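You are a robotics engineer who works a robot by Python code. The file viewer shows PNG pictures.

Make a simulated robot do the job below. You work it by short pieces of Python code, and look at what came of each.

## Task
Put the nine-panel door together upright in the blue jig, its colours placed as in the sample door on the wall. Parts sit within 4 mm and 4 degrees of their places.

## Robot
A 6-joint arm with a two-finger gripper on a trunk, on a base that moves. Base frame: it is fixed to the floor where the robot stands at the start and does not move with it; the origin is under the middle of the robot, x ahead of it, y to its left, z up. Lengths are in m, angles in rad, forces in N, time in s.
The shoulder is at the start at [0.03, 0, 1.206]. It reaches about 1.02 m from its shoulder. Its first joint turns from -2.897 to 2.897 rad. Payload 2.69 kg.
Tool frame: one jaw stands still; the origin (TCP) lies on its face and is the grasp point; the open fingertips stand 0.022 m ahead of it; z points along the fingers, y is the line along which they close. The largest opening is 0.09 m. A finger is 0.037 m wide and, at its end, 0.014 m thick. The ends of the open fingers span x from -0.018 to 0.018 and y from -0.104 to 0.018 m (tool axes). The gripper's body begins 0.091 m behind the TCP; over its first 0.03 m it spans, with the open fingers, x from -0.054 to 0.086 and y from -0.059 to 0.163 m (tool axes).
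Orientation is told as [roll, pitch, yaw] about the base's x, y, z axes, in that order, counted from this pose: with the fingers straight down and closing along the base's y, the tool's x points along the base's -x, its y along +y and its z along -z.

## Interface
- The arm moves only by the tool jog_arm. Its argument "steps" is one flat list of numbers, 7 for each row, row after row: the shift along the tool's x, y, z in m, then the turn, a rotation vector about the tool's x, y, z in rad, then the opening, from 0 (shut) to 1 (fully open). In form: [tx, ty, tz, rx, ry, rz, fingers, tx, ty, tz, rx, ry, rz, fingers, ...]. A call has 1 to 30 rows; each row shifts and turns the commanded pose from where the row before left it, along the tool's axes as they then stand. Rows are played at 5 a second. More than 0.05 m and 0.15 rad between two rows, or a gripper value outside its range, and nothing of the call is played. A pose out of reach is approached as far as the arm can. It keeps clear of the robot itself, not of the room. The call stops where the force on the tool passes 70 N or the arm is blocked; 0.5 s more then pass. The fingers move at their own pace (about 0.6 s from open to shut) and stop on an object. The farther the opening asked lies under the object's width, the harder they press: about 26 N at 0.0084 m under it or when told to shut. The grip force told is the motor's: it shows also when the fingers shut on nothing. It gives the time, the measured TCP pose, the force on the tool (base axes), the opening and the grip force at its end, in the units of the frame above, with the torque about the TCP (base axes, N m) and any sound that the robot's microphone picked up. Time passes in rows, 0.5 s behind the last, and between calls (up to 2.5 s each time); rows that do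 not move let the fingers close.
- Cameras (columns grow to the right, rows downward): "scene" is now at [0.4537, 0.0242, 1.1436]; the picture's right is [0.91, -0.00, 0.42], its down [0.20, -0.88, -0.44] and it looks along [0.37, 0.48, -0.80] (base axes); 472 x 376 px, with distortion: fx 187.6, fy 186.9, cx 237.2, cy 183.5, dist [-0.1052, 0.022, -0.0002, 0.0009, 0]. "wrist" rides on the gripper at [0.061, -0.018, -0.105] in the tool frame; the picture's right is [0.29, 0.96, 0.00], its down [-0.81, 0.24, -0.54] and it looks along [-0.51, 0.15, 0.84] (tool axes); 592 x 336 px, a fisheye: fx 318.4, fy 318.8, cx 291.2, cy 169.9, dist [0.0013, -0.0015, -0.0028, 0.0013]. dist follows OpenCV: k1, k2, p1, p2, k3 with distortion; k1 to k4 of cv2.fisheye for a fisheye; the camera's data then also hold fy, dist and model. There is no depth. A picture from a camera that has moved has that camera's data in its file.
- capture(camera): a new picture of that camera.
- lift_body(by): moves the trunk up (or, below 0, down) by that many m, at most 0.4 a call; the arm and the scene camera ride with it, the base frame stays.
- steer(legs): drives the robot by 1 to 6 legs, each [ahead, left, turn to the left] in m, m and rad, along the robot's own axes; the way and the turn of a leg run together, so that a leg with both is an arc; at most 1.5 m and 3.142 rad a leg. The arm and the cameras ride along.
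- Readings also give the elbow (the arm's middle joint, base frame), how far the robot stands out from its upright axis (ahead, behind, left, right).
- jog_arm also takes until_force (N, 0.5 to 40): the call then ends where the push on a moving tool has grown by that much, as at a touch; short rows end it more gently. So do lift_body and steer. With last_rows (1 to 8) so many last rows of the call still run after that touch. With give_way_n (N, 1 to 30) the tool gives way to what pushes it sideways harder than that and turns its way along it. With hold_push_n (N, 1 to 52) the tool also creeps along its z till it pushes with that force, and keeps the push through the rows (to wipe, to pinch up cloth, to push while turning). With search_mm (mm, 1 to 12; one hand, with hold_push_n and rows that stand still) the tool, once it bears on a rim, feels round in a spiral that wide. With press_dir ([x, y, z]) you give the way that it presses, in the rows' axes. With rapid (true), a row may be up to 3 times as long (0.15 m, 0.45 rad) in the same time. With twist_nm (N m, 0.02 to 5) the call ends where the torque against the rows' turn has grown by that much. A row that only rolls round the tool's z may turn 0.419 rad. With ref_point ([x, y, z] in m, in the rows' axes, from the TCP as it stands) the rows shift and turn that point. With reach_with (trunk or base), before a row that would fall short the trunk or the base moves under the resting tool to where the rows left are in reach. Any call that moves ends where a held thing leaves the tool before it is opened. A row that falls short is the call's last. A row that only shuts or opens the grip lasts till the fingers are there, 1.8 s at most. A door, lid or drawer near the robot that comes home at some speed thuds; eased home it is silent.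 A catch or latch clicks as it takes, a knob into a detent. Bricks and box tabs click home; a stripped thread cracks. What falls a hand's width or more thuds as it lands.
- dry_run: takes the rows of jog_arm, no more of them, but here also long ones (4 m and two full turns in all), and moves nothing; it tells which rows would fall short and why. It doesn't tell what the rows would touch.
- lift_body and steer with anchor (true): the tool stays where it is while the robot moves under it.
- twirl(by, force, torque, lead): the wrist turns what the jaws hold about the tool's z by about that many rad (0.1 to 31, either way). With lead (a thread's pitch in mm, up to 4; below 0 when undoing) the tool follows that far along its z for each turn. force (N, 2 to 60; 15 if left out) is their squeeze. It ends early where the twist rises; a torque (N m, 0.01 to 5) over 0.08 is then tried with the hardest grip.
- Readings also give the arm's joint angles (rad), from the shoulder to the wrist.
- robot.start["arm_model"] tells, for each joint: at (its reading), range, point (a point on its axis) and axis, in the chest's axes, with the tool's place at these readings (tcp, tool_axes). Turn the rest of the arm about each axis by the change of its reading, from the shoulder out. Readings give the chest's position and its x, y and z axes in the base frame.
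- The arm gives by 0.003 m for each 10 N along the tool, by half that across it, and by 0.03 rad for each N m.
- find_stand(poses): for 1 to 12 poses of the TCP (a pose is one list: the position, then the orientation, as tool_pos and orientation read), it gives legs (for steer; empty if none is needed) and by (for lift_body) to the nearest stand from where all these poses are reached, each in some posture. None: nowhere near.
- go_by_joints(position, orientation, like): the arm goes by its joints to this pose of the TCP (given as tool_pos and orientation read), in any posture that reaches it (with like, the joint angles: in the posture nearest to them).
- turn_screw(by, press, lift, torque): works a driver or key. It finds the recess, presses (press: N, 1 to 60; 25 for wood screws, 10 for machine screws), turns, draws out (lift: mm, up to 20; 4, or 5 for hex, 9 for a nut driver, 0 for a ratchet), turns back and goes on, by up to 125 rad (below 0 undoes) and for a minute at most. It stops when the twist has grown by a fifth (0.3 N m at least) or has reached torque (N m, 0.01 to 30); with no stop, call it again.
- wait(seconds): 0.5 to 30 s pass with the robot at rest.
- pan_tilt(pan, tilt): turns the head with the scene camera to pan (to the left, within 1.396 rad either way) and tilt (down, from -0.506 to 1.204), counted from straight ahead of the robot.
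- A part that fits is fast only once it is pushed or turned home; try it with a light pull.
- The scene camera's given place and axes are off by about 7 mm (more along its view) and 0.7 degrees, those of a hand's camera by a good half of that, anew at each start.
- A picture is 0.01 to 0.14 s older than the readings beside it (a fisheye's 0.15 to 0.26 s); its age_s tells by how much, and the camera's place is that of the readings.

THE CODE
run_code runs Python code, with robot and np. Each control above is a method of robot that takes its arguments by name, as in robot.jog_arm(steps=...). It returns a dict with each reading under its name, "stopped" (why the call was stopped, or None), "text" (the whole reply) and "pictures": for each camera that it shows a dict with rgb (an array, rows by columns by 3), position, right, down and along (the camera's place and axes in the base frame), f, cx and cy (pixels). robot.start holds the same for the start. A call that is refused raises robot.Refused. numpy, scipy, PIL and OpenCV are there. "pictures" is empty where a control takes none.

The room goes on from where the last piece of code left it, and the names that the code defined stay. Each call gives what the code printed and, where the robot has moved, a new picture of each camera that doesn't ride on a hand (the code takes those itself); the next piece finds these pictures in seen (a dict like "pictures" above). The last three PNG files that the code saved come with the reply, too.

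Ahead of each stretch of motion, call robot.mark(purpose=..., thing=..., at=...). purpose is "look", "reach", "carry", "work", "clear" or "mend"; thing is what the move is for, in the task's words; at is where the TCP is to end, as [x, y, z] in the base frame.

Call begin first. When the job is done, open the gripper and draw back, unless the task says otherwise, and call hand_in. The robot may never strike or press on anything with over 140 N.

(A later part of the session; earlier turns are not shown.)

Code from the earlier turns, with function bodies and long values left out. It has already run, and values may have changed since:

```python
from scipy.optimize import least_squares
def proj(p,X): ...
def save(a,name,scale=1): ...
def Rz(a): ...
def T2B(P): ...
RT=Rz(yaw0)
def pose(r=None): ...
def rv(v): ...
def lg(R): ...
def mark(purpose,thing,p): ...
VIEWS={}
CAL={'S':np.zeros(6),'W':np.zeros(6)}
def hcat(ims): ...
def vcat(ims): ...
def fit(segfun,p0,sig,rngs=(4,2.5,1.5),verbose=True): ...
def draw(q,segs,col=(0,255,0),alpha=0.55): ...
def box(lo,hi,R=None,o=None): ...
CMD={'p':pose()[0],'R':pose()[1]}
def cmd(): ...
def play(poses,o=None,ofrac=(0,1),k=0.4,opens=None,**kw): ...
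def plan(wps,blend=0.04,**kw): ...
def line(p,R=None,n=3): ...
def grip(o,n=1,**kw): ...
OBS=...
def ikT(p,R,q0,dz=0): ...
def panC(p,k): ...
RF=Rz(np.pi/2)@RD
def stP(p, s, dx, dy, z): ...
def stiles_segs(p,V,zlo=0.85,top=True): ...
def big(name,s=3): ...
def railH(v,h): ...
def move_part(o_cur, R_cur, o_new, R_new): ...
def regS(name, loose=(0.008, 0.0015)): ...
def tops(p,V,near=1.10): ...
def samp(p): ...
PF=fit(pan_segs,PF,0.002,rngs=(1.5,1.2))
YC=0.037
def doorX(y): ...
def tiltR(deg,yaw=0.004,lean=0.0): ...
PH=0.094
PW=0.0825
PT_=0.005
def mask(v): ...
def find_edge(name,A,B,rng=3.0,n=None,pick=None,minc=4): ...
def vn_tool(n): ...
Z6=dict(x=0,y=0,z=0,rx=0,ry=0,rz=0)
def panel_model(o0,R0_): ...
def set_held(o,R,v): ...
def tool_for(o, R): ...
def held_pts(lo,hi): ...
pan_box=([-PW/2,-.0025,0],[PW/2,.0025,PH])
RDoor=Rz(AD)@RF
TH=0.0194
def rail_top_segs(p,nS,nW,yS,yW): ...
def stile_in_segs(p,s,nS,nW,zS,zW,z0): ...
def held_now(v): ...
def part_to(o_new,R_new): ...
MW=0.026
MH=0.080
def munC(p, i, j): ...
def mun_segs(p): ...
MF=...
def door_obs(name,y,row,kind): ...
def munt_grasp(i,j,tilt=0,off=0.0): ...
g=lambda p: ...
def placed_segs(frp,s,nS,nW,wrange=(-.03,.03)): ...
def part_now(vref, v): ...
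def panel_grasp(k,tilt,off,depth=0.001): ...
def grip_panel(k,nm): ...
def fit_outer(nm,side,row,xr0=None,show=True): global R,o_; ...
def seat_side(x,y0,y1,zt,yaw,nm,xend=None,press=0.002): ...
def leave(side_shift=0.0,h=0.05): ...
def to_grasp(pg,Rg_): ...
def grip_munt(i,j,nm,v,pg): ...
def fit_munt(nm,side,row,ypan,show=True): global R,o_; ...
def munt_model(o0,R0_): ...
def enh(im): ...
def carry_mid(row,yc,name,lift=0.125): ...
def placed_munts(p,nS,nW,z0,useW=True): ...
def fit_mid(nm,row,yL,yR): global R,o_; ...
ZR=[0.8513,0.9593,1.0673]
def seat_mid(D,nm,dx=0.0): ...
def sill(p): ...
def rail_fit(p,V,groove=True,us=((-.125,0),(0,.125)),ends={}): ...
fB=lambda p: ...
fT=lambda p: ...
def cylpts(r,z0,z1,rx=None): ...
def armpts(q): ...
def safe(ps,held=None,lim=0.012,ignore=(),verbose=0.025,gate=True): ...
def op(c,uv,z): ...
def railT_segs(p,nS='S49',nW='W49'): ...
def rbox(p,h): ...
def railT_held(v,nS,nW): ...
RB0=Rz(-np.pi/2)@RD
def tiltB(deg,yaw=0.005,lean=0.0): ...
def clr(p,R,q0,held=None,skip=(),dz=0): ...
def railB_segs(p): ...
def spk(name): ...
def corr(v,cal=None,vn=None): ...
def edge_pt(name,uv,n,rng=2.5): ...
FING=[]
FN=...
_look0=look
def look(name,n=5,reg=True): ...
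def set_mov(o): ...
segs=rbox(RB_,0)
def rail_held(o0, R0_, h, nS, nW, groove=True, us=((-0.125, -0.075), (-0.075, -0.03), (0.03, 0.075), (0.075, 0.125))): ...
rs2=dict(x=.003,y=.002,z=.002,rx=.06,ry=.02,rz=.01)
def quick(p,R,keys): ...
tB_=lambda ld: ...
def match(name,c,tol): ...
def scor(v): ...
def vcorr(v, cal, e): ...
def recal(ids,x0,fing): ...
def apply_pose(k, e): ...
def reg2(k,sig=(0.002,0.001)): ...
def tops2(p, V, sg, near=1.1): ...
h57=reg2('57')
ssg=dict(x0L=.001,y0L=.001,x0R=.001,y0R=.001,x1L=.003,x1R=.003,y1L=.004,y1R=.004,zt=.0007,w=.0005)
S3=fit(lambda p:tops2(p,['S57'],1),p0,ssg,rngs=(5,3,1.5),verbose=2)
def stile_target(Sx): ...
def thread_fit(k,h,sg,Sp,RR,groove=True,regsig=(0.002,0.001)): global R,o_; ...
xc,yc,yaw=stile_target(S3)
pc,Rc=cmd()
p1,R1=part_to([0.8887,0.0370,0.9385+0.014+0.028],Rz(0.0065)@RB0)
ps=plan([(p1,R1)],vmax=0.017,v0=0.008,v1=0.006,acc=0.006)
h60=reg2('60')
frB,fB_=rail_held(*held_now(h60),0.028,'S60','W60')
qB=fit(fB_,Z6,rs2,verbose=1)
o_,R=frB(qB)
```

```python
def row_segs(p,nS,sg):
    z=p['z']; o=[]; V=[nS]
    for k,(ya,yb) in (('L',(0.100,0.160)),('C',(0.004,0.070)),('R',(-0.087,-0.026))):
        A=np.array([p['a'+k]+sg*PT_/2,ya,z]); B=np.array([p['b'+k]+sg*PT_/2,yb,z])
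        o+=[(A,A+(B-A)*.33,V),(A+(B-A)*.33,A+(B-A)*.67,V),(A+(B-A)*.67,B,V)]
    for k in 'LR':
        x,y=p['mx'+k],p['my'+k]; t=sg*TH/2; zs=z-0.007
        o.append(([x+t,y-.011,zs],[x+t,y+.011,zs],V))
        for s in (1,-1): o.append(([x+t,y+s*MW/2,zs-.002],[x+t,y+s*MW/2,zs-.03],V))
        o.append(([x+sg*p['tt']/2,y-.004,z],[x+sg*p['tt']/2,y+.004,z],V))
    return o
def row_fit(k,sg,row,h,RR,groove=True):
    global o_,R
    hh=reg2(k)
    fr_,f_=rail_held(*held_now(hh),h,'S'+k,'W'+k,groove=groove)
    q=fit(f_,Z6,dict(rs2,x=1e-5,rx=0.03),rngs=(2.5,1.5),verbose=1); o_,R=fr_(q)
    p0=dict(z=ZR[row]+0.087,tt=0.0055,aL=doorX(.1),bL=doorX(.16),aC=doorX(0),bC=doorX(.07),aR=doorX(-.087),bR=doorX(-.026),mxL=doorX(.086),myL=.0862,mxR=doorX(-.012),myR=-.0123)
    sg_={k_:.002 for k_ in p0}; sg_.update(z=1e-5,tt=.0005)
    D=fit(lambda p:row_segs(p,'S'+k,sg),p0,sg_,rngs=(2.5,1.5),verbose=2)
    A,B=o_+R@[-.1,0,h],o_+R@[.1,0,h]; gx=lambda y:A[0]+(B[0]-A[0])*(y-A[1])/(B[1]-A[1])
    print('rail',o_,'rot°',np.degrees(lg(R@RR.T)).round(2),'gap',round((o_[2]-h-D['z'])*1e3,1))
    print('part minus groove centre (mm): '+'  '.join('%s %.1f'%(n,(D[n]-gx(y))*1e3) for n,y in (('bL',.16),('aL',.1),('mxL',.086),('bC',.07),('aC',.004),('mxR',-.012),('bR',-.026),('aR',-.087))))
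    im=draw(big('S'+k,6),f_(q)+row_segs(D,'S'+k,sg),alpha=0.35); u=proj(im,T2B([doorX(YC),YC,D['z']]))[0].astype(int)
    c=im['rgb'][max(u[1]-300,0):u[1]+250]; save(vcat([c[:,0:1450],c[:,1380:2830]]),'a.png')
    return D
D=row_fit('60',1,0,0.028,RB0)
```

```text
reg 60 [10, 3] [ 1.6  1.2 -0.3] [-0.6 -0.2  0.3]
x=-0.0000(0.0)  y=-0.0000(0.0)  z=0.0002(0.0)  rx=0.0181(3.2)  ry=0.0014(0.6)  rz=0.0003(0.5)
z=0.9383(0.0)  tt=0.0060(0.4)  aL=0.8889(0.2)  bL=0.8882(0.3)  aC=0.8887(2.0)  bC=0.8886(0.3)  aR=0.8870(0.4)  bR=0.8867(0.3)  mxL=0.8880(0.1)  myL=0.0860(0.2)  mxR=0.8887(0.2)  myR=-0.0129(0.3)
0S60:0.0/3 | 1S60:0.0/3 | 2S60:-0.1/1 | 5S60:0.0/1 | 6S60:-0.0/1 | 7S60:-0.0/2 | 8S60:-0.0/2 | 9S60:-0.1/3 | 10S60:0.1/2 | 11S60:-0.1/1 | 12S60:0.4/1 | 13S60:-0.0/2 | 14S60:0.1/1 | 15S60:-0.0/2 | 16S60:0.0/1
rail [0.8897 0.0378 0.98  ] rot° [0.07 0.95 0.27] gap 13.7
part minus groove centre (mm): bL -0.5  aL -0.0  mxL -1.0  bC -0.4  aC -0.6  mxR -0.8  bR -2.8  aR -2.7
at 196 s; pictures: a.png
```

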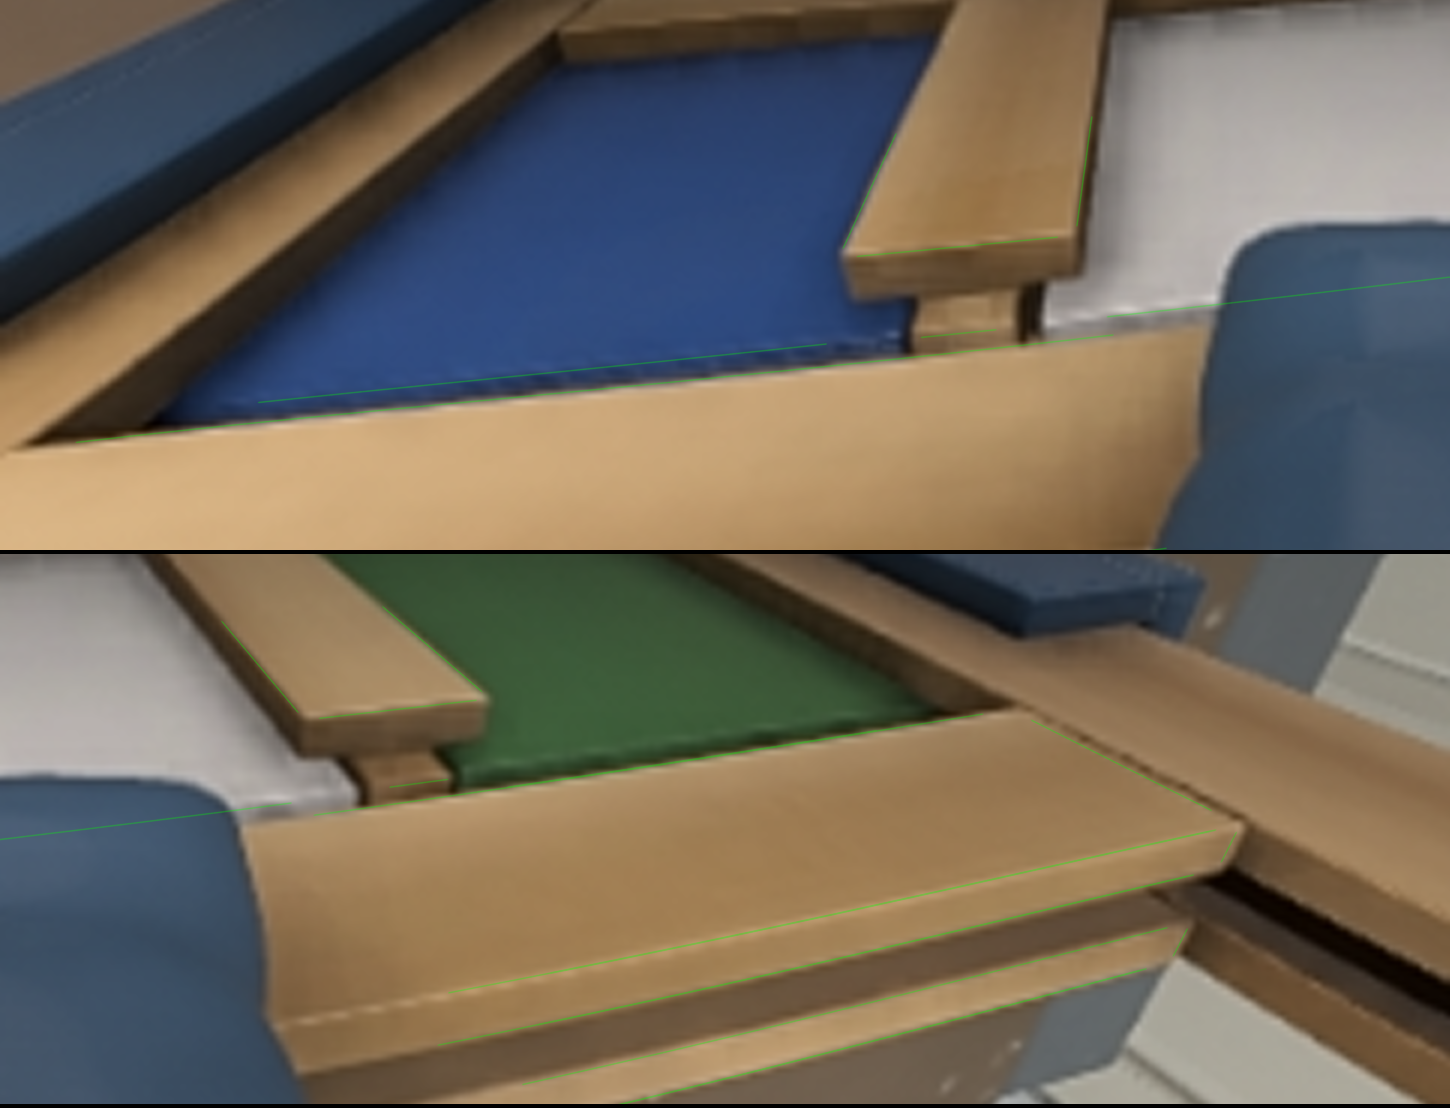

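```python
xb=(o_+R@[0,0,0.028])[0]-0.0007; Rt_=Rz(0.005)@rv([0,0.004,0])@RB0
pA,RA=part_to([xb,0.0372,0.9385+0.005+0.028],Rt_); pE,RE=part_to([xb,0.0372,ZR[1]-0.003],Rt_)
ps=line(pA,RA,n=2)+[(pA+(pE-pA)*t,RE) for t in np.linspace(0,1,6)[1:]]
r=play(ps,until_force=4)
S,W=look('61',5)
print(part_now(VIEWS['S60'],S)[0])
save(big('S61',3)['rgb'][250:1000],'a.png')
```

```text
t 198.5 P [0.8986 0.0439 0.9624] rpy° [  1.95 -12.26 -89.87] F [0.9 0.2 1.3] M [ 0.03  0.08 -0.01] open 0.0189 g 25.4 q [ 0.03  0.83  1.47 -0.29  0.82  1.74] err° [-0.01  0.14 -0.01] stopped in row 7: the force on the tool changed by as much as was asked; the commanded pose now lies on the row's line, as far along as the tool got ["stopped in row 7: the force on the tool changed by as much as was asked; the commanded pose now lies on the row's line, as far along as the tool got"]
   dP mm [1.1 0.5 4.5]
fused [0.8984 0.0434 0.9616] vs cmd [-0.1 -0.5 -0.8] [ 0.05 -0.04 -0.03]
[0.8893 0.0373 0.9608]
at 199 s; pictures: scene, a.png
```

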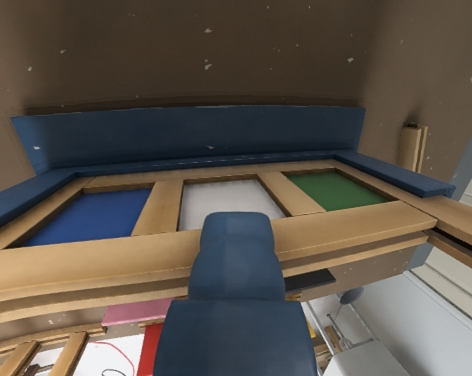

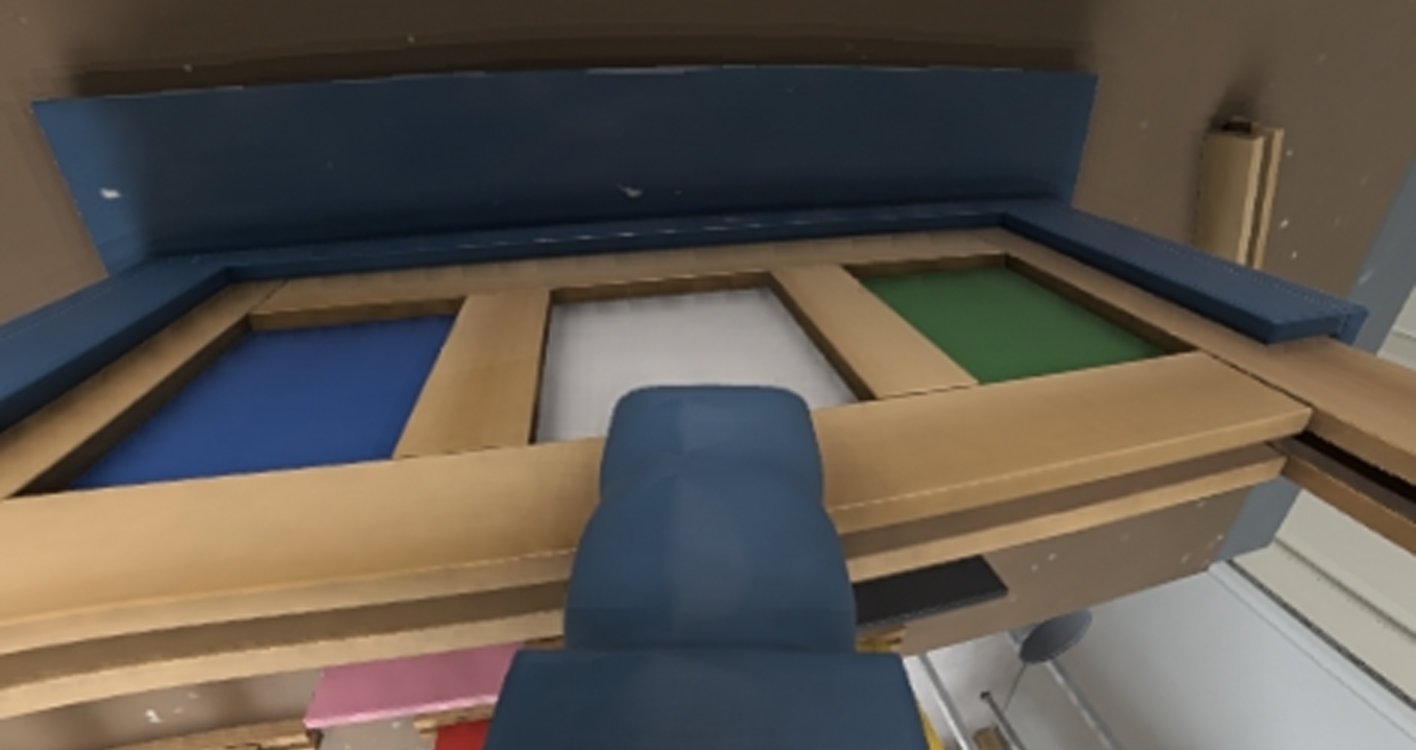

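```python
mark('work','mid rail',cmd()[0]+[0,0,-0.001])
pc,Rc=cmd()
r=play(line(pc+[0,0,-0.003],Rc,n=2),until_force=8)
S,W=look('62',5)
h62=reg2('62')
frB,fB_=rail_held(*held_now(h62),0.028,'S62','W62')
qB=fit(fB_,Z6,dict(rs2,x=1e-5),rngs=(2.5,1.5),verbose=1)
o_,R=frB(qB); print(o_,np.degrees(lg(R@RB0.T)))
save(vcat([big('S61',6)['rgb'][1150:1500,600:2200],big('S62',6)['rgb'][1150:1500,600:2200]]),'a.png')
```

```text
t 199.1 P [0.8986 0.0438 0.9624] rpy° [  1.95 -12.26 -89.87] F [-0.2 -0.3  5.9] M [0.04 0.1  0.  ] open 0.0189 g 25.1 q [ 0.03  0.83  1.47 -0.29  0.82  1.74] err° [0. 0. 0.]  
   dP mm [ 0.1 -0.   3. ]
fused [0.8984 0.0434 0.9616] vs cmd [-0.2 -0.5  1. ] [ 0.04 -0.02 -0.03]
reg 62 [10, 2] [ 1.2 -0.6 -1.6] [-1.4  0.3 -0.5]
x=-0.0000(0.0)  y=-0.0000(0.0)  z=0.0003(0.0)  rx=0.0201(3.2)  ry=0.0019(0.6)  rz=0.0007(0.5)
[0.8885 0.0377 0.9599] [0.0721 0.5044 0.1844]
at 199 s; pictures: scene, a.png
```

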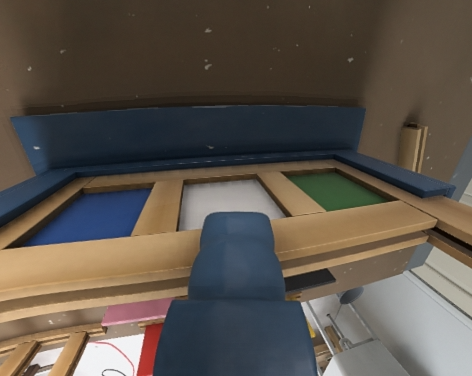

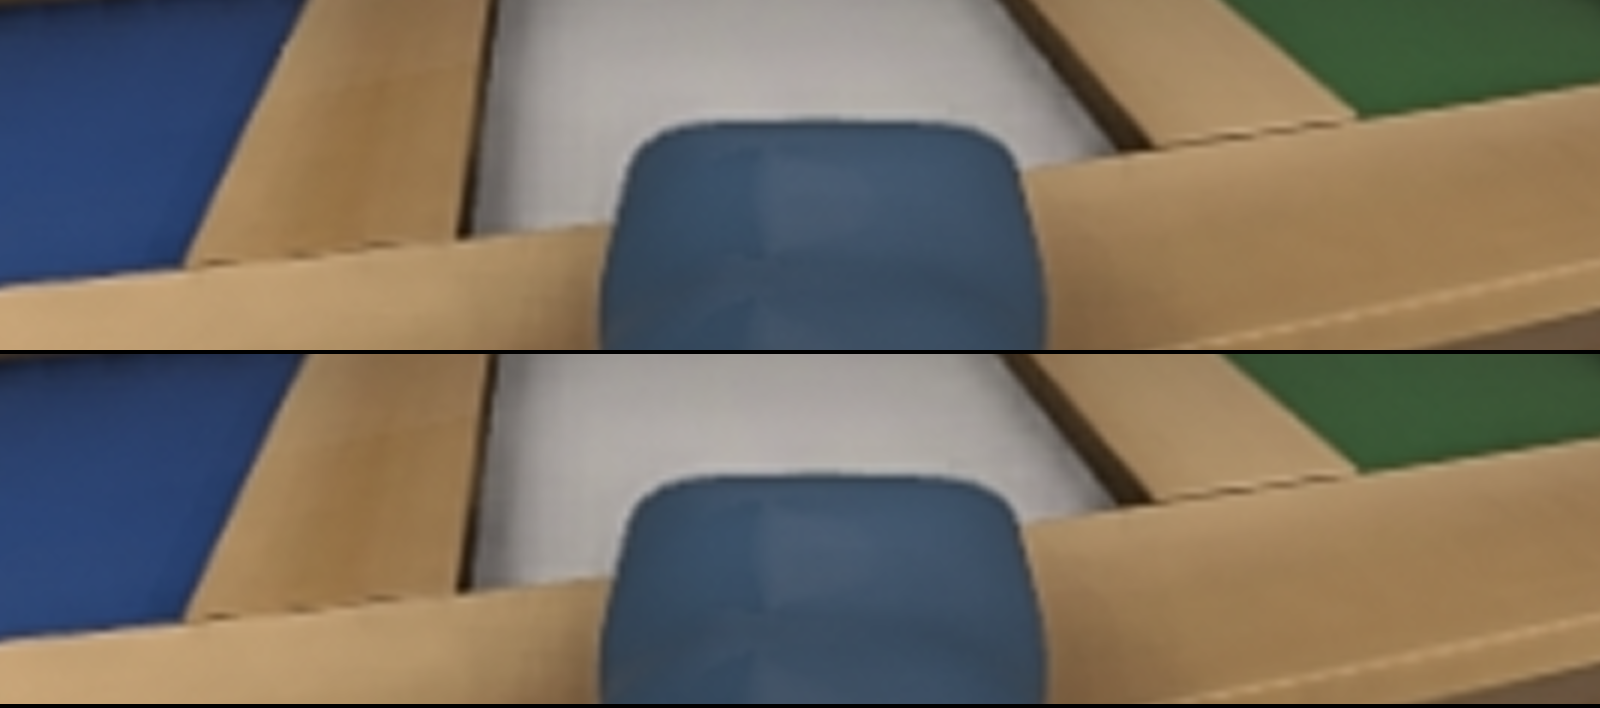

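```python
ZR[1]=0.9597; ZR[2]=1.068
OBS['rail1']=([0.878,-0.094,0.93],[0.899,0.168,0.9602])
pm,Rm=pose(); pg,Rg=panel_grasp('yellow',20,-0.012)
sv=dict(CMD); CMD['p'],CMD['R']=pm,Rm
set_mov(0.032)
Ra=tiltB(-4,0,0); Rb=tiltR(8,0,0)@rv([0,0,np.pi/2])
wps=[(pm+[0.003,0,0.008],Rm,0.004),(pm+[0.003,-0.003,0.048],Rm,0.02),(np.array([0.775,0.03,1.025]),Ra,0.04),(np.array([0.68,-0.025,1.01]),Rb,0.04),(pg+[-0.004,0,0.07],Rg,0.02),(pg+[-0.0038,0,0.04],Rg)]
ps=plan(wps,v0=0.008,acc=0.012)
safe(ps,lim=0.010,ignore=['fing/rail1','mov/rail1','fing/Dwhite','mov/Dwhite'],verbose=0.03)
CMD.update(sv)
mark('clear','mid rail',pm+[0.003,-0.003,0.048])
play([(pm,Rm)],opens=[0.35],k=0)
mark('reach','yellow panel',pg)
r=play(ps,o=0.18,ofrac=(0.3,0.6))
S,W=look('63',4)
def pan_draw(k): return box([-PT_/2,-PW/2,-PH],[PT_/2,PW/2,0],Rz(PF['a']),panC(PF,k))
segs=sum([pan_draw(k) for k in ('yellow','grey','teal','black')],[])
save(hcat([draw(big('S63',2),segs)['rgb'],draw(big('W63',2),segs)['rgb'][:,150:1100]]),'a.png')
```

```text
rows 30 ik 0.0000 q [ 0.7   0.6   2.18  0.45  0.64 -2.69] clear: fing/rail1 1@0, mov/rail1 8@0, fing/Dwhite 9@0, fing/yellow 10@29, wrist/stileL 12@0, body/stileL 12@0, fing/Dm0L 17@0, mov/Dwhite 19@0, mov/Dm0L 21@0, fing/Dm0R 23@0, arm/stileL 25@0, mov/yellow 26@29, mov/Dm0R 28@0
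Traceback (most recent call last):
  File "code135", line 9, in <module>
    safe(ps,lim=0.010,ignore=['fing/rail1','mov/rail1','fing/Dwhite','mov/Dwhite'],verbose=0.03)
    ~~~~^^^^^^^^^^^^^^^^^^^^^^^^^^^^^^^^^^^^^^^^^^^^^^^^^^^^^^^^^^^^^^^^^^^^^^^^^^^^^^^^^^^^^^^^
  File "code84", line 34, in safe
    if gate: assert not bad and E.max()<0.002,('unsafe',bad,E.max())
                    ^^^^^^^^^^^^^^^^^^^^^^^^^
AssertionError: ('unsafe', [('fing', 'yellow')], np.float64(1.2542305668999074e-06))
at 199 s; pictures: none, as the robot has not moved
```

```python
q,e=ikT(pg,Rg,np.array([0.7,0.6,0,2.18,0.45,0.64,-2.69])); print(q,e,[j['range'] for j in robot.start['arm_model']['joints']] if isinstance(robot.start['arm_model'],dict) and 'joints' in robot.start['arm_model'] else robot.start['arm_model'])
CMD.update(sv)
assert q[6]>-2.85
mark('clear','mid rail',pm+[0.003,-0.003,0.048])
play([(pm,Rm)],opens=[0.35],k=0)
mark('reach','yellow panel',pg)
r=play(ps,o=0.18,ofrac=(0.3,0.6))
S,W=look('63',4)
def pan_draw(k): return box([-PT_/2,-PW/2,-PH],[PT_/2,PW/2,0],Rz(PF['a']),panC(PF,k))
segs=sum([pan_draw(k) for k in ('yellow','grey','teal','black')],[])
save(hcat([draw(big('S63',2),segs)['rgb'],draw(big('W63',2),segs)['rgb'][:,150:1100]]),'a.png')
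```

```text
[ 0.6988  0.7039  0.      2.1622  0.5098  0.5662 -2.7467] 9.76623048853889e-06 {'at': [0.33144, 0.33475, 0.0, 2.21622, 0.00052, 0.5894, -0.33196], 'range': [[-2.86234, 2.86234], [-1.46608, 2.05949], [0.0, 0.0], [0.03491, 2.56563], [-2.86234, 2.86234], [-2.00713, 2.00713], [-3.00197, 3.00197]], 'point': [[0.0276, 0.0007, -0.1724], [0.0272, 0.0008, 0.0007], [0.0647, -0.0121, 0.1158], [0.1876, -0.0544, 0.3712], [0.282, -0.0869, 0.294], [0.4165, -0.1332, 0.0829], [0.4168, -0.1332, 0.0129]], 'axis': [[0.0023, -0.0007, -1.0], [0.3254, 0.9456, 0.0001], [0.0, 0.0, 0.0], [0.3254, 0.9456, 0.0001], [0.5285, -0.1818, -0.8292], [0.3258, 0.9454, 0.0004], [0.0037, -0.0008, -1.0]], 'slides': [False, False, False, False, False, False, False], 'tcp': [0.4174, -0.1333, -0.1551], 'tool_axes': [[-1.0, 0.0, -0.0037], [0.0, 1.0, -0.0008], [0.0037, -0.0008, -1.0]]}
t 199.8 P [0.8973 0.0424 0.9593] rpy° [  2.23 -12.26 -90.09] F [0.4 0.2 0.1] M [-0.02 -0.    0.01] open 0.0308 g 0.1 q [ 0.03  0.83  1.48 -0.29  0.81  1.74] err° [ 0.   -0.28 -0.17]  
   dP mm [-1.3 -1.4 -3.1]
t 206.6 P [ 0.5833 -0.0875  0.9185] rpy° [ -0.11 -19.82  90.22] F [-0.1  0.3  0.3] M [0.01 0.01 0.  ] open 0.0159 g 0.1 q [ 0.7   0.61  2.19  0.46  0.62 -2.69] err° [-0.18 -0.11 -0.17]  
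   dP mm [ 0. -1. -3.]
fused [ 0.5828 -0.0879  0.9179] vs cmd [-0.5 -1.1 -2.4] [-0.02 -0.04 -0.09]
at 207 s; pictures: scene, a.png
```

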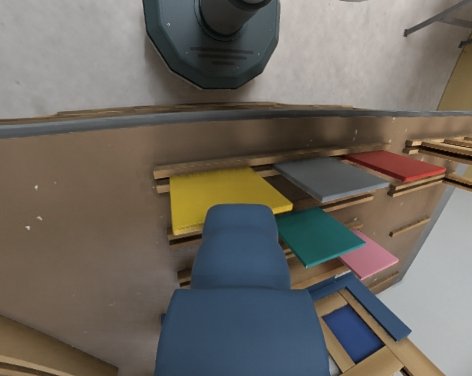

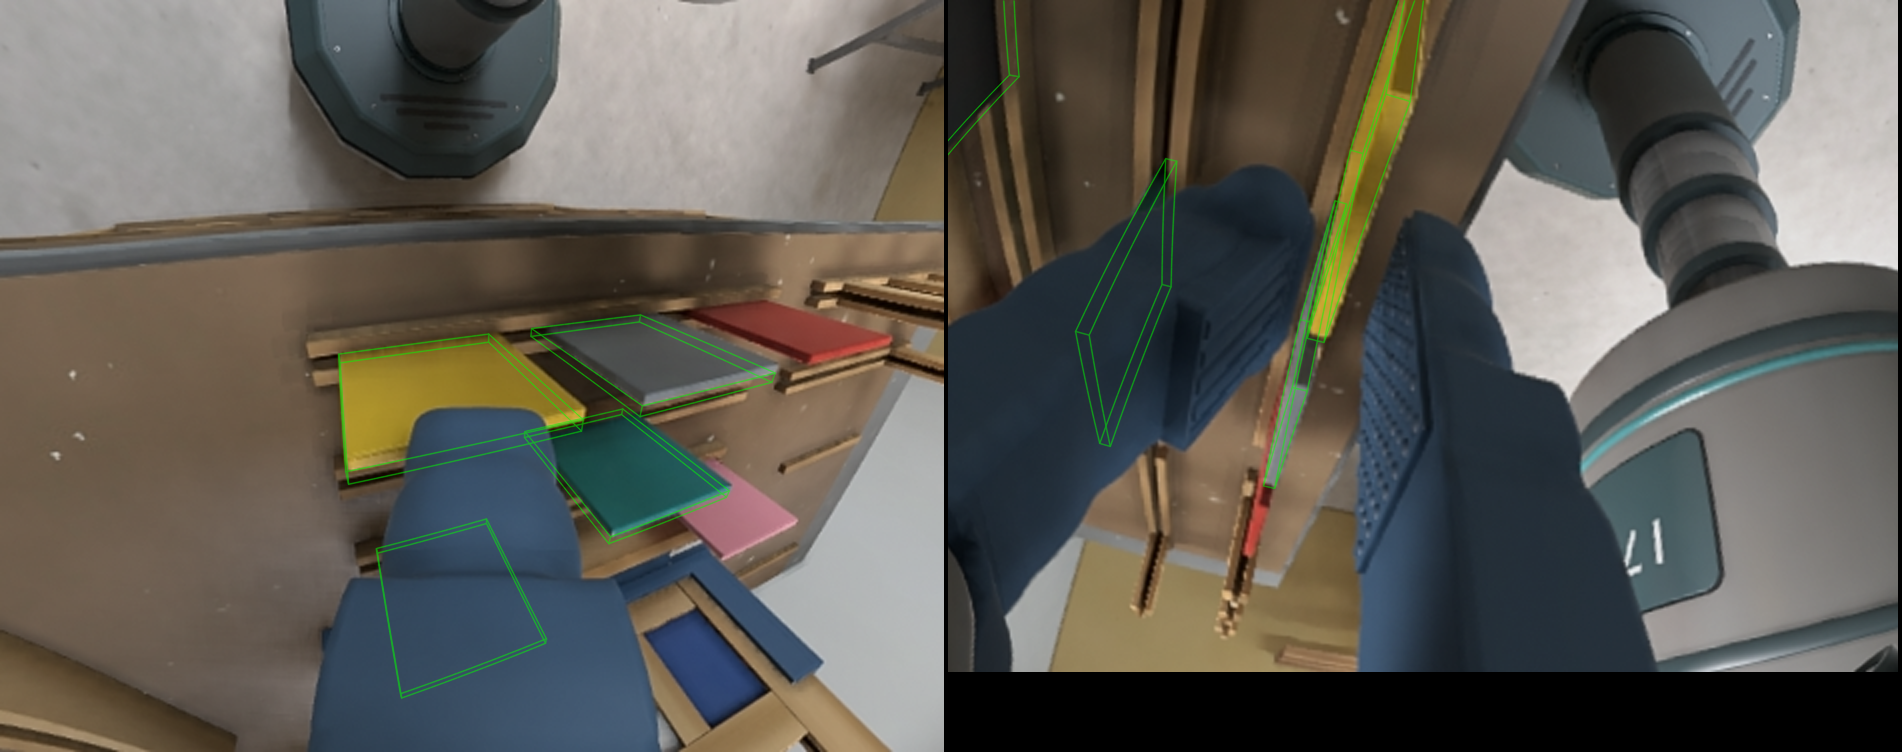

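```python
names=[n for n in VIEWS if n[0]=='S' and 'head' in VIEWS[n] and abs(VIEWS[n]['head'][0])<0.01 and abs(VIEWS[n]['head'][1]-0.45)<0.01 and int(n[1:])>=23]
sel=list(range(3,17)); A_=[];b_=[]; rowsn=[]
for n in names:
    v=VIEWS[n]
    if 'raw' not in v: continue
    flip=v['tR'][0,1]>0; t=np.array([-0.0016,0.0042,0]) if flip else np.zeros(3)
    FP=np.array([v['tp']+v['tR']@f[0] for f in FING])[sel]; N_=FN[sel]
    cam=lambda t:corr(v,CAL['S'],scor(v)+np.r_[0,0,0,RT@v['tR']@t])
    for rng in (5,2):
        FU=np.array([edge_pt(n,u,nn,rng)[0] for u,nn in zip(proj(cam(t),T2B(FP)),N_)])
        s=least_squares(lambda t:((proj(cam(t),T2B(FP))-FU)*N_).sum(1)/0.4,t,x_scale=1e-3,loss='cauchy'); t=s.x
    A_.append(np.c_[v['tR'].T,np.eye(3)]); b_.append(t); rowsn.append(n)
A2=np.vstack(A_); b2=np.concatenate(b_)
s=least_squares(lambda y:(A2@y-b2)/0.0002,np.zeros(6),x_scale=1e-3,loss='cauchy'); WOFF,COFF=s.x[:3],s.x[3:]
print('world',WOFF*1e3,'const',COFF*1e3,'in RF',(RF.T@WOFF+COFF)*1e3)
for n,A,b in zip(rowsn,A_,b_): print(n,(b*1e3).round(1),((b-A@s.x)*1e3).round(1),end=' | ')
```

```text
world [ 2.0847 -0.7734  0.5999] const [-0.7329  2.0902  0.2745] in RF [ 0.0405  0.0055 -0.3254]
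S23 [ 0.   0.  -0.3] [-0.   0.   0.1] | S24 [ 0.1  0.1 -0.5] [0.  0.  0.1] | S25 [ 0.1  0.1 -0.5] [0.  0.  0.1] | S26 [ 0.1  0.  -0.6] [ 0.  -0.  -0.1] | S27 [ 0.1  0.1 -0.5] [0.  0.  0.1] | S28 [-0.2 -0.1 -0.6] [ 0.  -0.1 -0.1] | S29 [-0.2 -0.  -0.5] [-0.  -0.   0.1] | S30 [-0.2  0.  -0.5] [-0.  -0.   0.1] | S31 [-0.2  0.  -0.6] [-0. -0.  0.] | S32 [ 0.   0.  -0.3] [-0.  0.  0.] | S33 [ 0.1  0.  -0.3] [-0.  0.  0.] | S34 [ 0.1  0.  -0.3] [0.  0.  0.1] | S35 [ 0.1  0.  -0.3] [0.  0.  0.1] | S36 [ 0.2 -0.   0.2] [ 0.  -0.   0.1] | S37 [ 0.2 -0.   0.2] [ 0. -0.  0.] | S38 [0.3 0.  0.1] [0. 0. 0.] | S39 [0.3 0.  0.1] [0. 0. 0.] | S40 [0.3 0.  0.1] [0. 0. 0.] | S41 [ 0.2  0.  -0.1] [0. 0. 0.] | S42 [ 0.2 -0.  -0.1] [-0. -0. -0.] | S43 [ 0.2  0.1 -0.1] [-0.  0.  0.] | S44 [ 0.2  0.1 -0.1] [-0.  0.  0.] | S45 [ 0.1 -0.  -0.5] [ 0.  -0.  -0.1] | S46 [ 0.1 -0.  -0.5] [-0.  -0.1 -0.1] | S47 [ 0.1  0.1 -0.3] [0. 0. 0.] | S48 [ 0.1  0.  -0.4] [ 0. -0. -0.] | S49 [-0.  -0.1  0.4] [ 0.  0. -0.] | S50 [ 0. -0. -0.] [0.  0.1 0. ] | S51 [-0.  0. -0.] [-0.   0.1  0. ] | S52 [ 0.1  0.  -0.2] [-0.   0.   0.1] | S53 [ 0.1 -0.1 -0.4] [ 0.  -0.1 -0. ] | S54 [-1.5  4.2 -0.1] [-0.  -0.  -0.1] | S55 [-1.7  4.2 -0.1] [-0.  -0.  -0.1] | S56 [-1.6  4.1 -0.1] [-0.  -0.1 -0.1] | S57 [-1.6  4.2 -0.1] [-0.   0.1 -0. ] | S58 [-1.6  4.2 -0.1] [-0.   0.1 -0. ] | S59 [-1.6  4.2 -0.2] [-0.   0.  -0.1] | S60 [-1.6  4.2 -0.2] [ 0.  -0.  -0.1] | S61 [-1.6  4.2 -0.1] [ 0.   0.  -0.1] | S62 [-1.6  4.2 -0.1] [ 0.   0.  -0.1] | S63 [-0.2 -0.  -0.5] [ 0.  -0.   0.1] |
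at 207 s; pictures: none, as the robot has not moved
```

```python
MS=np.array([[205,201],[276.7,201],[281,233.3],[294.7,266.7],[295.3,287.3],[311.3,288.3],[323.3,320],[334.7,376],[151.7,376],[161.7,320],[172.7,288.3],[188.3,287.3],[189.3,263.3],[200.3,233.3]])
def look(name,n=5,reg=True):
    S,W=_look0(name,n,reg); S['position']=S['position']+T2B(WOFF+S['tR']@COFF); return S,W
VIEWS['S63'].pop('cal'); VIEWS['S63'].pop('mask',None)
def go_down(pg,Rg):
    ps=plan([(pg+[-0.0035,0,0.012],Rg,0.006),(pg,Rg)],v0=0.010,v1=0.005,acc=0.01)
    return play(ps)
r=go_down(pg,Rg)
grip_panel('yellow','64'); set_mov(0.006)
save(hcat([big('S64',2)['rgb'],big('W64',2)['rgb'][:,150:1100]]),'a.png')
def carry_side(box_,target,final,name,lift=0.125,via=None,lim=0.007,ignore=()):
    pc,Rc=cmd()
    hp,hR=tool_for(np.array(target),RDoor)
    w=[(pc+[0,0,lift],Rc,0.03),(np.array([0.795,hp[1]+0.15*(pc[1]-hp[1]),max(pc[2]+lift+0.01,hp[2]+0.03)]),hR,0.05),(hp+[-0.014,0,0.014],hR,0.015),(hp,hR)]
    ps=plan(w,v0=0.008)
    safe(ps,held_pts(*box_),lim=lim,ignore=['held/table','held/rackstrip']+list(ignore),verbose=0.025)
    return ps,tool_for(np.array(final),RDoor)[0]
ps,at=carry_side(pan_box,[doorX(.119),0.119,ZR[1]+0.010+PH],[doorX(.1335),0.1335,ZR[1]-0.007+PH],'yellow')
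```

```text
t 207.6 P [ 0.5875 -0.0867  0.8786] rpy° [  0.11 -20.05  90.27] F [-0.7 -0.4 -0.3] M [0.04 0.01 0.04] open 0.0159 g 0.1 q [ 0.7   0.7   2.17  0.52  0.56 -2.75] err° [ 0.05  0.11 -0.03]  
   dP mm [ 0.4 -0.3 -2.9]
t 208.7 P [ 0.5871 -0.0866  0.8791] rpy° [  0.23 -20.05  90.27] F [-0.6 -0.8  0.3] M [-0.02  0.02 -0.01] open 0.0062 g 24.8 q [ 0.7   0.7   2.17  0.52  0.56 -2.75] err° [0.03 0.17 0.02]  ['mean force: [-0.39, -0.06, -0.02]']
   dP mm [-0.1 -0.  -1.2]
fused [ 0.5874 -0.0864  0.8793] vs cmd [ 0.2  0.2 -1. ] [ 0.04  0.12 -0.07]
[-0.0123 -0.0019  0.0011]
rows 13 ik 0.0000 q [ 0.13  0.74  1.38  0.38  1.12 -1.88] clear: held/table 6@0, held/stileL 8@12, held/rail1 10@12
at 209 s; pictures: scene, a.png
```

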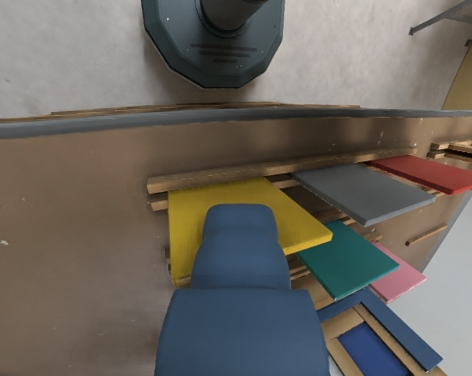

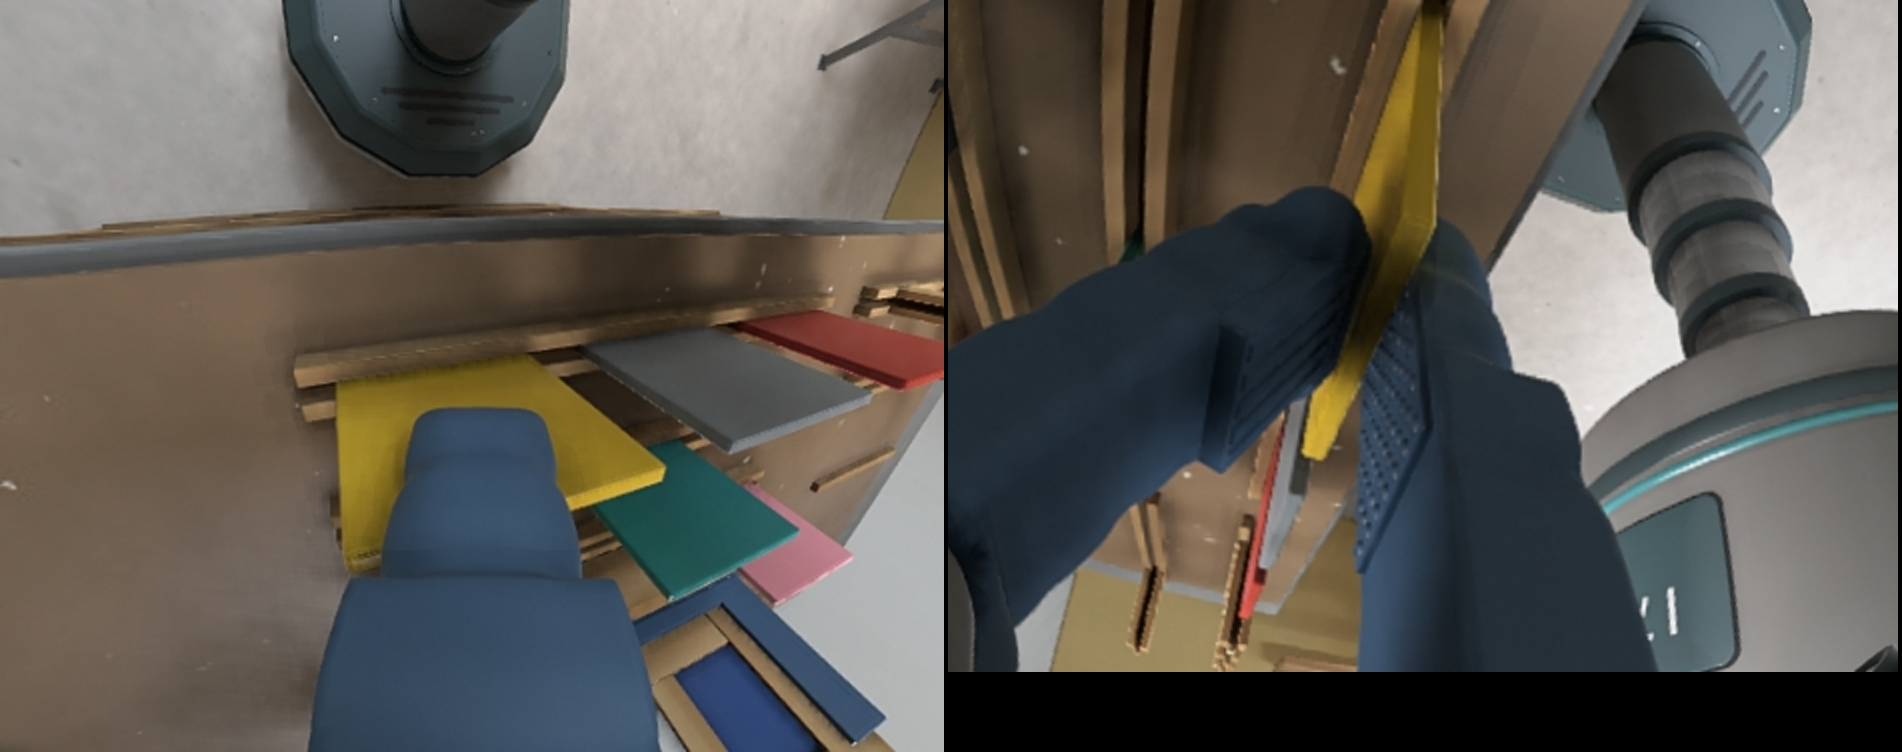

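```python
mark('carry','yellow panel',at)
r=play(ps)
S,W=look('65',5)
D=fit_outer('65',1,1)
```

```text
t 211.9 P [0.8858 0.1081 1.0616] rpy° [  0.52 -20.11  90.16] F [ 0.1  0.7 -0.4] M [ 0.   -0.02  0.02] open 0.0062 g 25.0 q [ 0.13  0.71  1.41  0.39  1.1  -1.9 ] err° [ 0.05 -0.48  0.25]  
   dP mm [-0.7  1.   1.1]
fused [0.8862 0.1082 1.0618] vs cmd [0.  0.7 0.8] [ 0.02 -0.3   0.09]
reg S65 8 [-0.1  0.5 -0.9] [ 1.  -1.2 -0.5]
x=0.0003(0.2)  y=0.0004(0.1)  z=-0.0009(0.2)  rx=0.0006(1.4)  ry=0.0013(3.5)  rz=0.0090(1.8)
0W65:0.2/3 | 1S65:0.2/1 | 3S65:0.1/8 | 4S65:-0.0/8 | 5W65:-0.7/2 | 6W65:0.2/9 | 8S65:-0.1/8 | 9W65:-0.2/7
panel top [0.8877 0.1197 1.0659] bottom [0.8885 0.1197 0.9719] rot° [-0.0371 -0.5237 -0.1566]
xr=0.8892(0.1)  ar=0.0045(1.8)  zr=0.9592(0.4)  xs=0.8871(0.1)  ys=0.1676(0.1)  lx=-0.0009(1.8)  ly=0.0015(2.3)
0S65:0.1/6 | 1S65:0.1/6 | 2S65:0.0/6 | 3S65:-0.0/6 | 4S65:-0.2/6 | 5S65:-0.2/6 | 7S65:0.1/6 | 8S65:0.1/6 | 9W65:0.0/5 | 10S65:-0.0/8 | 11S65:0.2/8 | 12S65:0.2/9 | 13S65:0.4/9 | 14S65:-0.2/10 | 15S65:-0.5/10 | 16W65:0.1/6 | 17W65:1.1/3 | 18W65:-0.2/7 | 19W65:-0.4/4
at 212 s; pictures: scene, a.png
```

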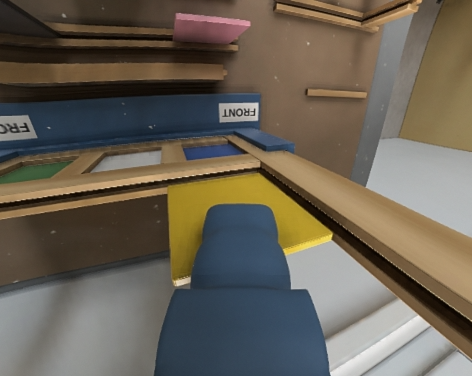

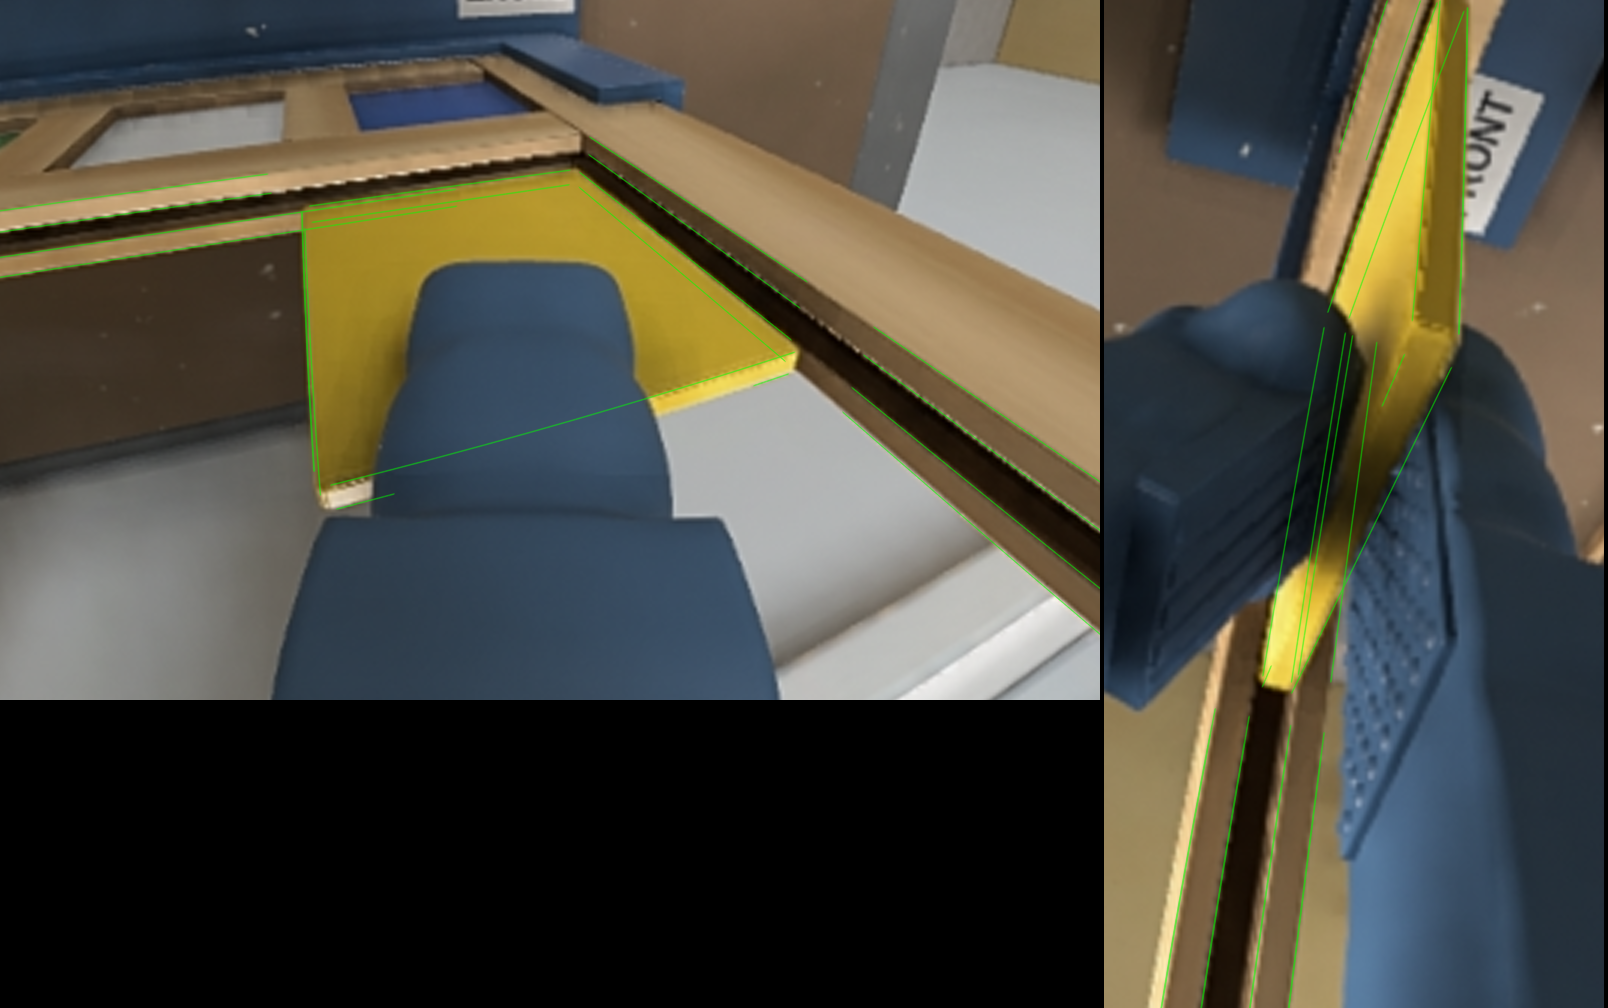

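```python
def seat2(x,xend,y0,y1,zt,yaw,nm,press=0.002,lean=0.0,uf=2.5):
    Rt_=Rz(yaw)@RF; s=np.sign(y1-y0); Re=Rz(yaw)@rv([0,lean,0])@RF; xe=xend+lean*PH
    w1=part_to([x,y0+s*0.001,zt+0.011],Rt_); w2=part_to([x,y0+s*0.002,zt+0.003],Rt_); w2b=part_to([xe,y0+s*0.0045,zt+0.0018],Re); w3=part_to([xe,y1,zt+0.0015],Re); w4=part_to([xe,y1,zt-press],Re)
    ps=plan([(w1[0],w1[1],0.002),(w2[0],w2[1],0.001),(w2b[0],w2b[1],0.001),w3],vmax=0.004,wmax=0.012,acc=0.004,v0=0.004,v1=0.003)
    ps+=[(w3[0]+(w4[0]-w3[0])*t,w3[1]) for t in (1/2,1)]; print('rows',len(ps))
    r=play(ps,until_force=uf)
    S,W=look(nm,5); save(hcat([big('S'+nm,3)['rgb'][350:1050,200:1300],big('W'+nm,2)['rgb'][0:672,350:750]]),'a.png')
    return S
S=seat2(0.8890,0.8883,0.1197,0.133,0.9592-0.007+PH,0.008,'66',lean=-0.006)
print(part_now(VIEWS['S65'],S)[0])
```

```text
rows 10
t 214.5 P [0.8874 0.1213 1.043 ] rpy° [  1.2  -20.05  90.33] F [0.7 0.5 1.9] M [-0.   -0.05 -0.02] open 0.0062 g 25.0 q [ 0.11  0.74  1.42  0.39  1.08 -1.9 ] err° [-0.06  0.17 -0.06] stopped in row 10: the force on the tool changed by as much as was asked; the commanded pose now lies on the row's line, as far along as the tool got ["stopped in row 10: the force on the tool changed by as much as was asked; the commanded pose now lies on the row's line, as far along as the tool got"]
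   dP mm [1.  0.6 3.7]
fused [0.887  0.1208 1.0428] vs cmd [-0.4 -0.5 -0.2] [ 0.02 -0.02  0.01]
[0.8884 0.1324 1.0469]
at 214 s; pictures: scene, a.png
```

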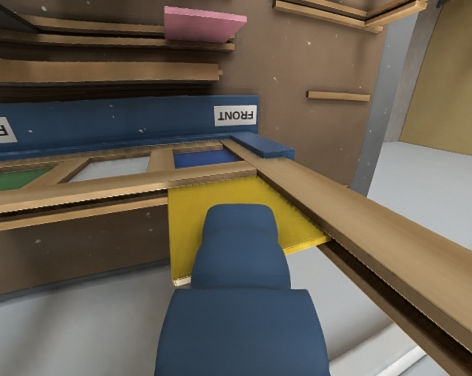

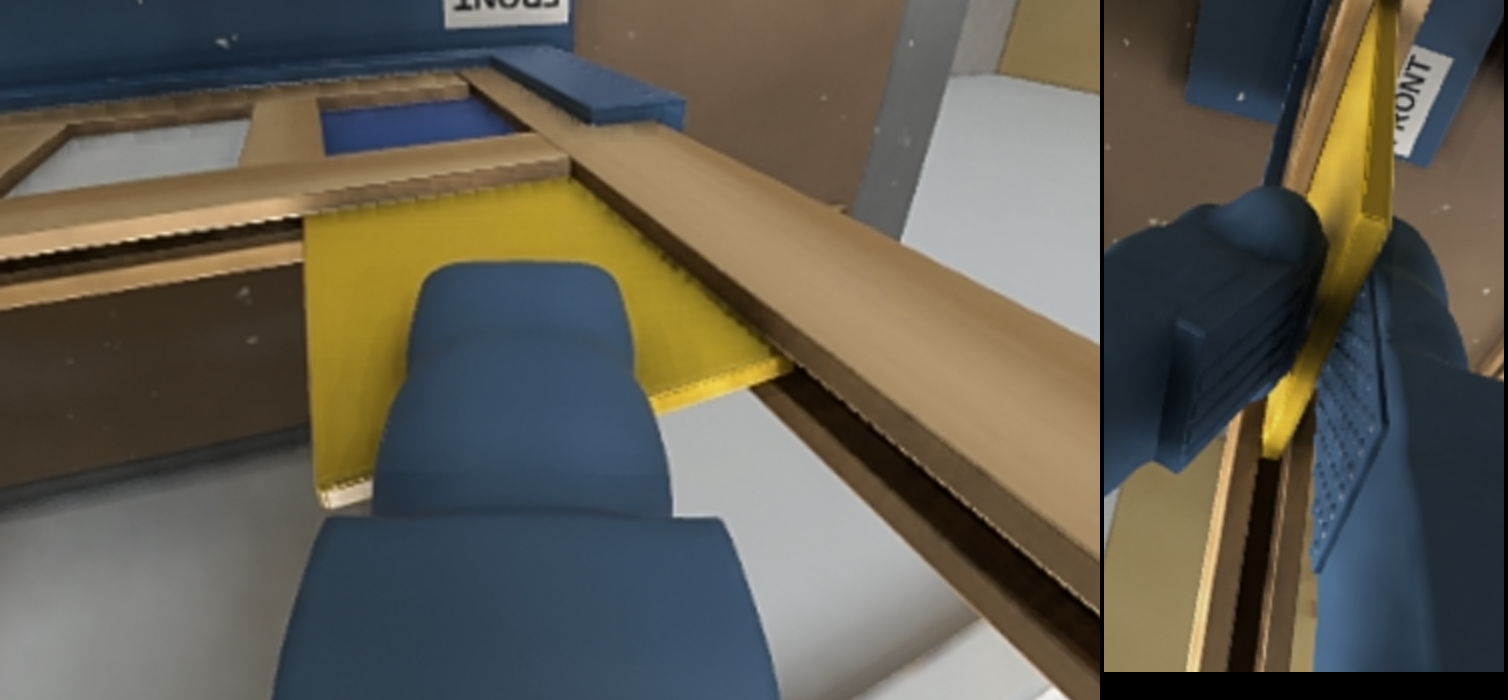

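```python
door_obs('Dyellow',0.1324,1,'p')
def mun_draw(i,j): 
    c=munC(MF,i,j); return box([-TH/2,-MW/2,-MH],[TH/2,MW/2,0],Rz(MF['a']),c)
def fetch(pg,Rg,vias,o_rel,o_open,clear_name,reach_name,nm,segs,ignore,side_shift=0.0,lim=0.008,h=0.05,hover=0.042):
    set_mov(max(o_rel,o_open)*0.09)
    lv=leave(side_shift,h)
    ps=plan(lv+vias+[(pg+[-0.004,0,hover+0.035],Rg,0.025),(pg+[-0.0038,0,hover],Rg)],v0=0.008)
    safe(ps,lim=lim,ignore=ignore,verbose=0.022)
    mark('clear',clear_name,lv[-1][0]); grip(o_rel)
    mark('reach',reach_name,pg)
    r=play(ps,o=o_open,ofrac=(0.3,0.7))
    S,W=look(nm,4)
    save(hcat([draw(big('S'+nm,2),segs)['rgb'],draw(big('W'+nm,2),segs)['rgb'][:,150:1100]]),'a.png')
    return S
def near(*names): return [p+'/'+n for n in names for p in ('fing','mov')]
pg,Rg=munt_grasp(1,2,0)
pc,Rc=cmd()
S=fetch(pg,Rg,[(np.array([0.78,0.11,1.09]),tiltR(12),0.05),(np.array([0.69,0.36,1.01]),Rg,0.06)],0.2,0.36,'yellow panel','muntin','67',mun_draw(1,2)+mun_draw(0,2),near('Dyellow'),side_shift=-0.003)
```

```text
rows 15 ik 0.0000 q [-0.73  0.72  1.84 -0.01  0.57 -0.84] clear: fing/Dyellow 0@0, fing/m12 12@14, mov/m12 17@14, mov/Dyellow 19@2
t 215.1 P [0.8854 0.1223 1.042 ] rpy° [  1.2  -20.05  90.33] F [-0.3 -0.3  0. ] M [0.02 0.01 0.03] open 0.018 g 0.1 q [ 0.11  0.74  1.42  0.4   1.08 -1.9 ] err° [0. 0. 0.]  ['mean force: [0.28, 0.33, 0.59]']
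   dP mm [-2.  1. -1.]
t 219.1 P [0.6572 0.4645 0.9199] rpy° [-0.52 -0.11 90.04] F [-0.4 -0.3 -0.2] M [ 0.01 -0.03  0.02] open 0.0319 g 0.2 q [-0.73  0.71  1.86 -0.01  0.56 -0.83] err° [ 0.11 -0.02 -0.19]  
   dP mm [ 0.4 -1.6 -1.4]
fused [0.656  0.4649 0.9202] vs cmd [-0.9 -0.6 -0.5] [ 0.05  0.01 -0.11]
at 219 s; pictures: scene, a.png
```

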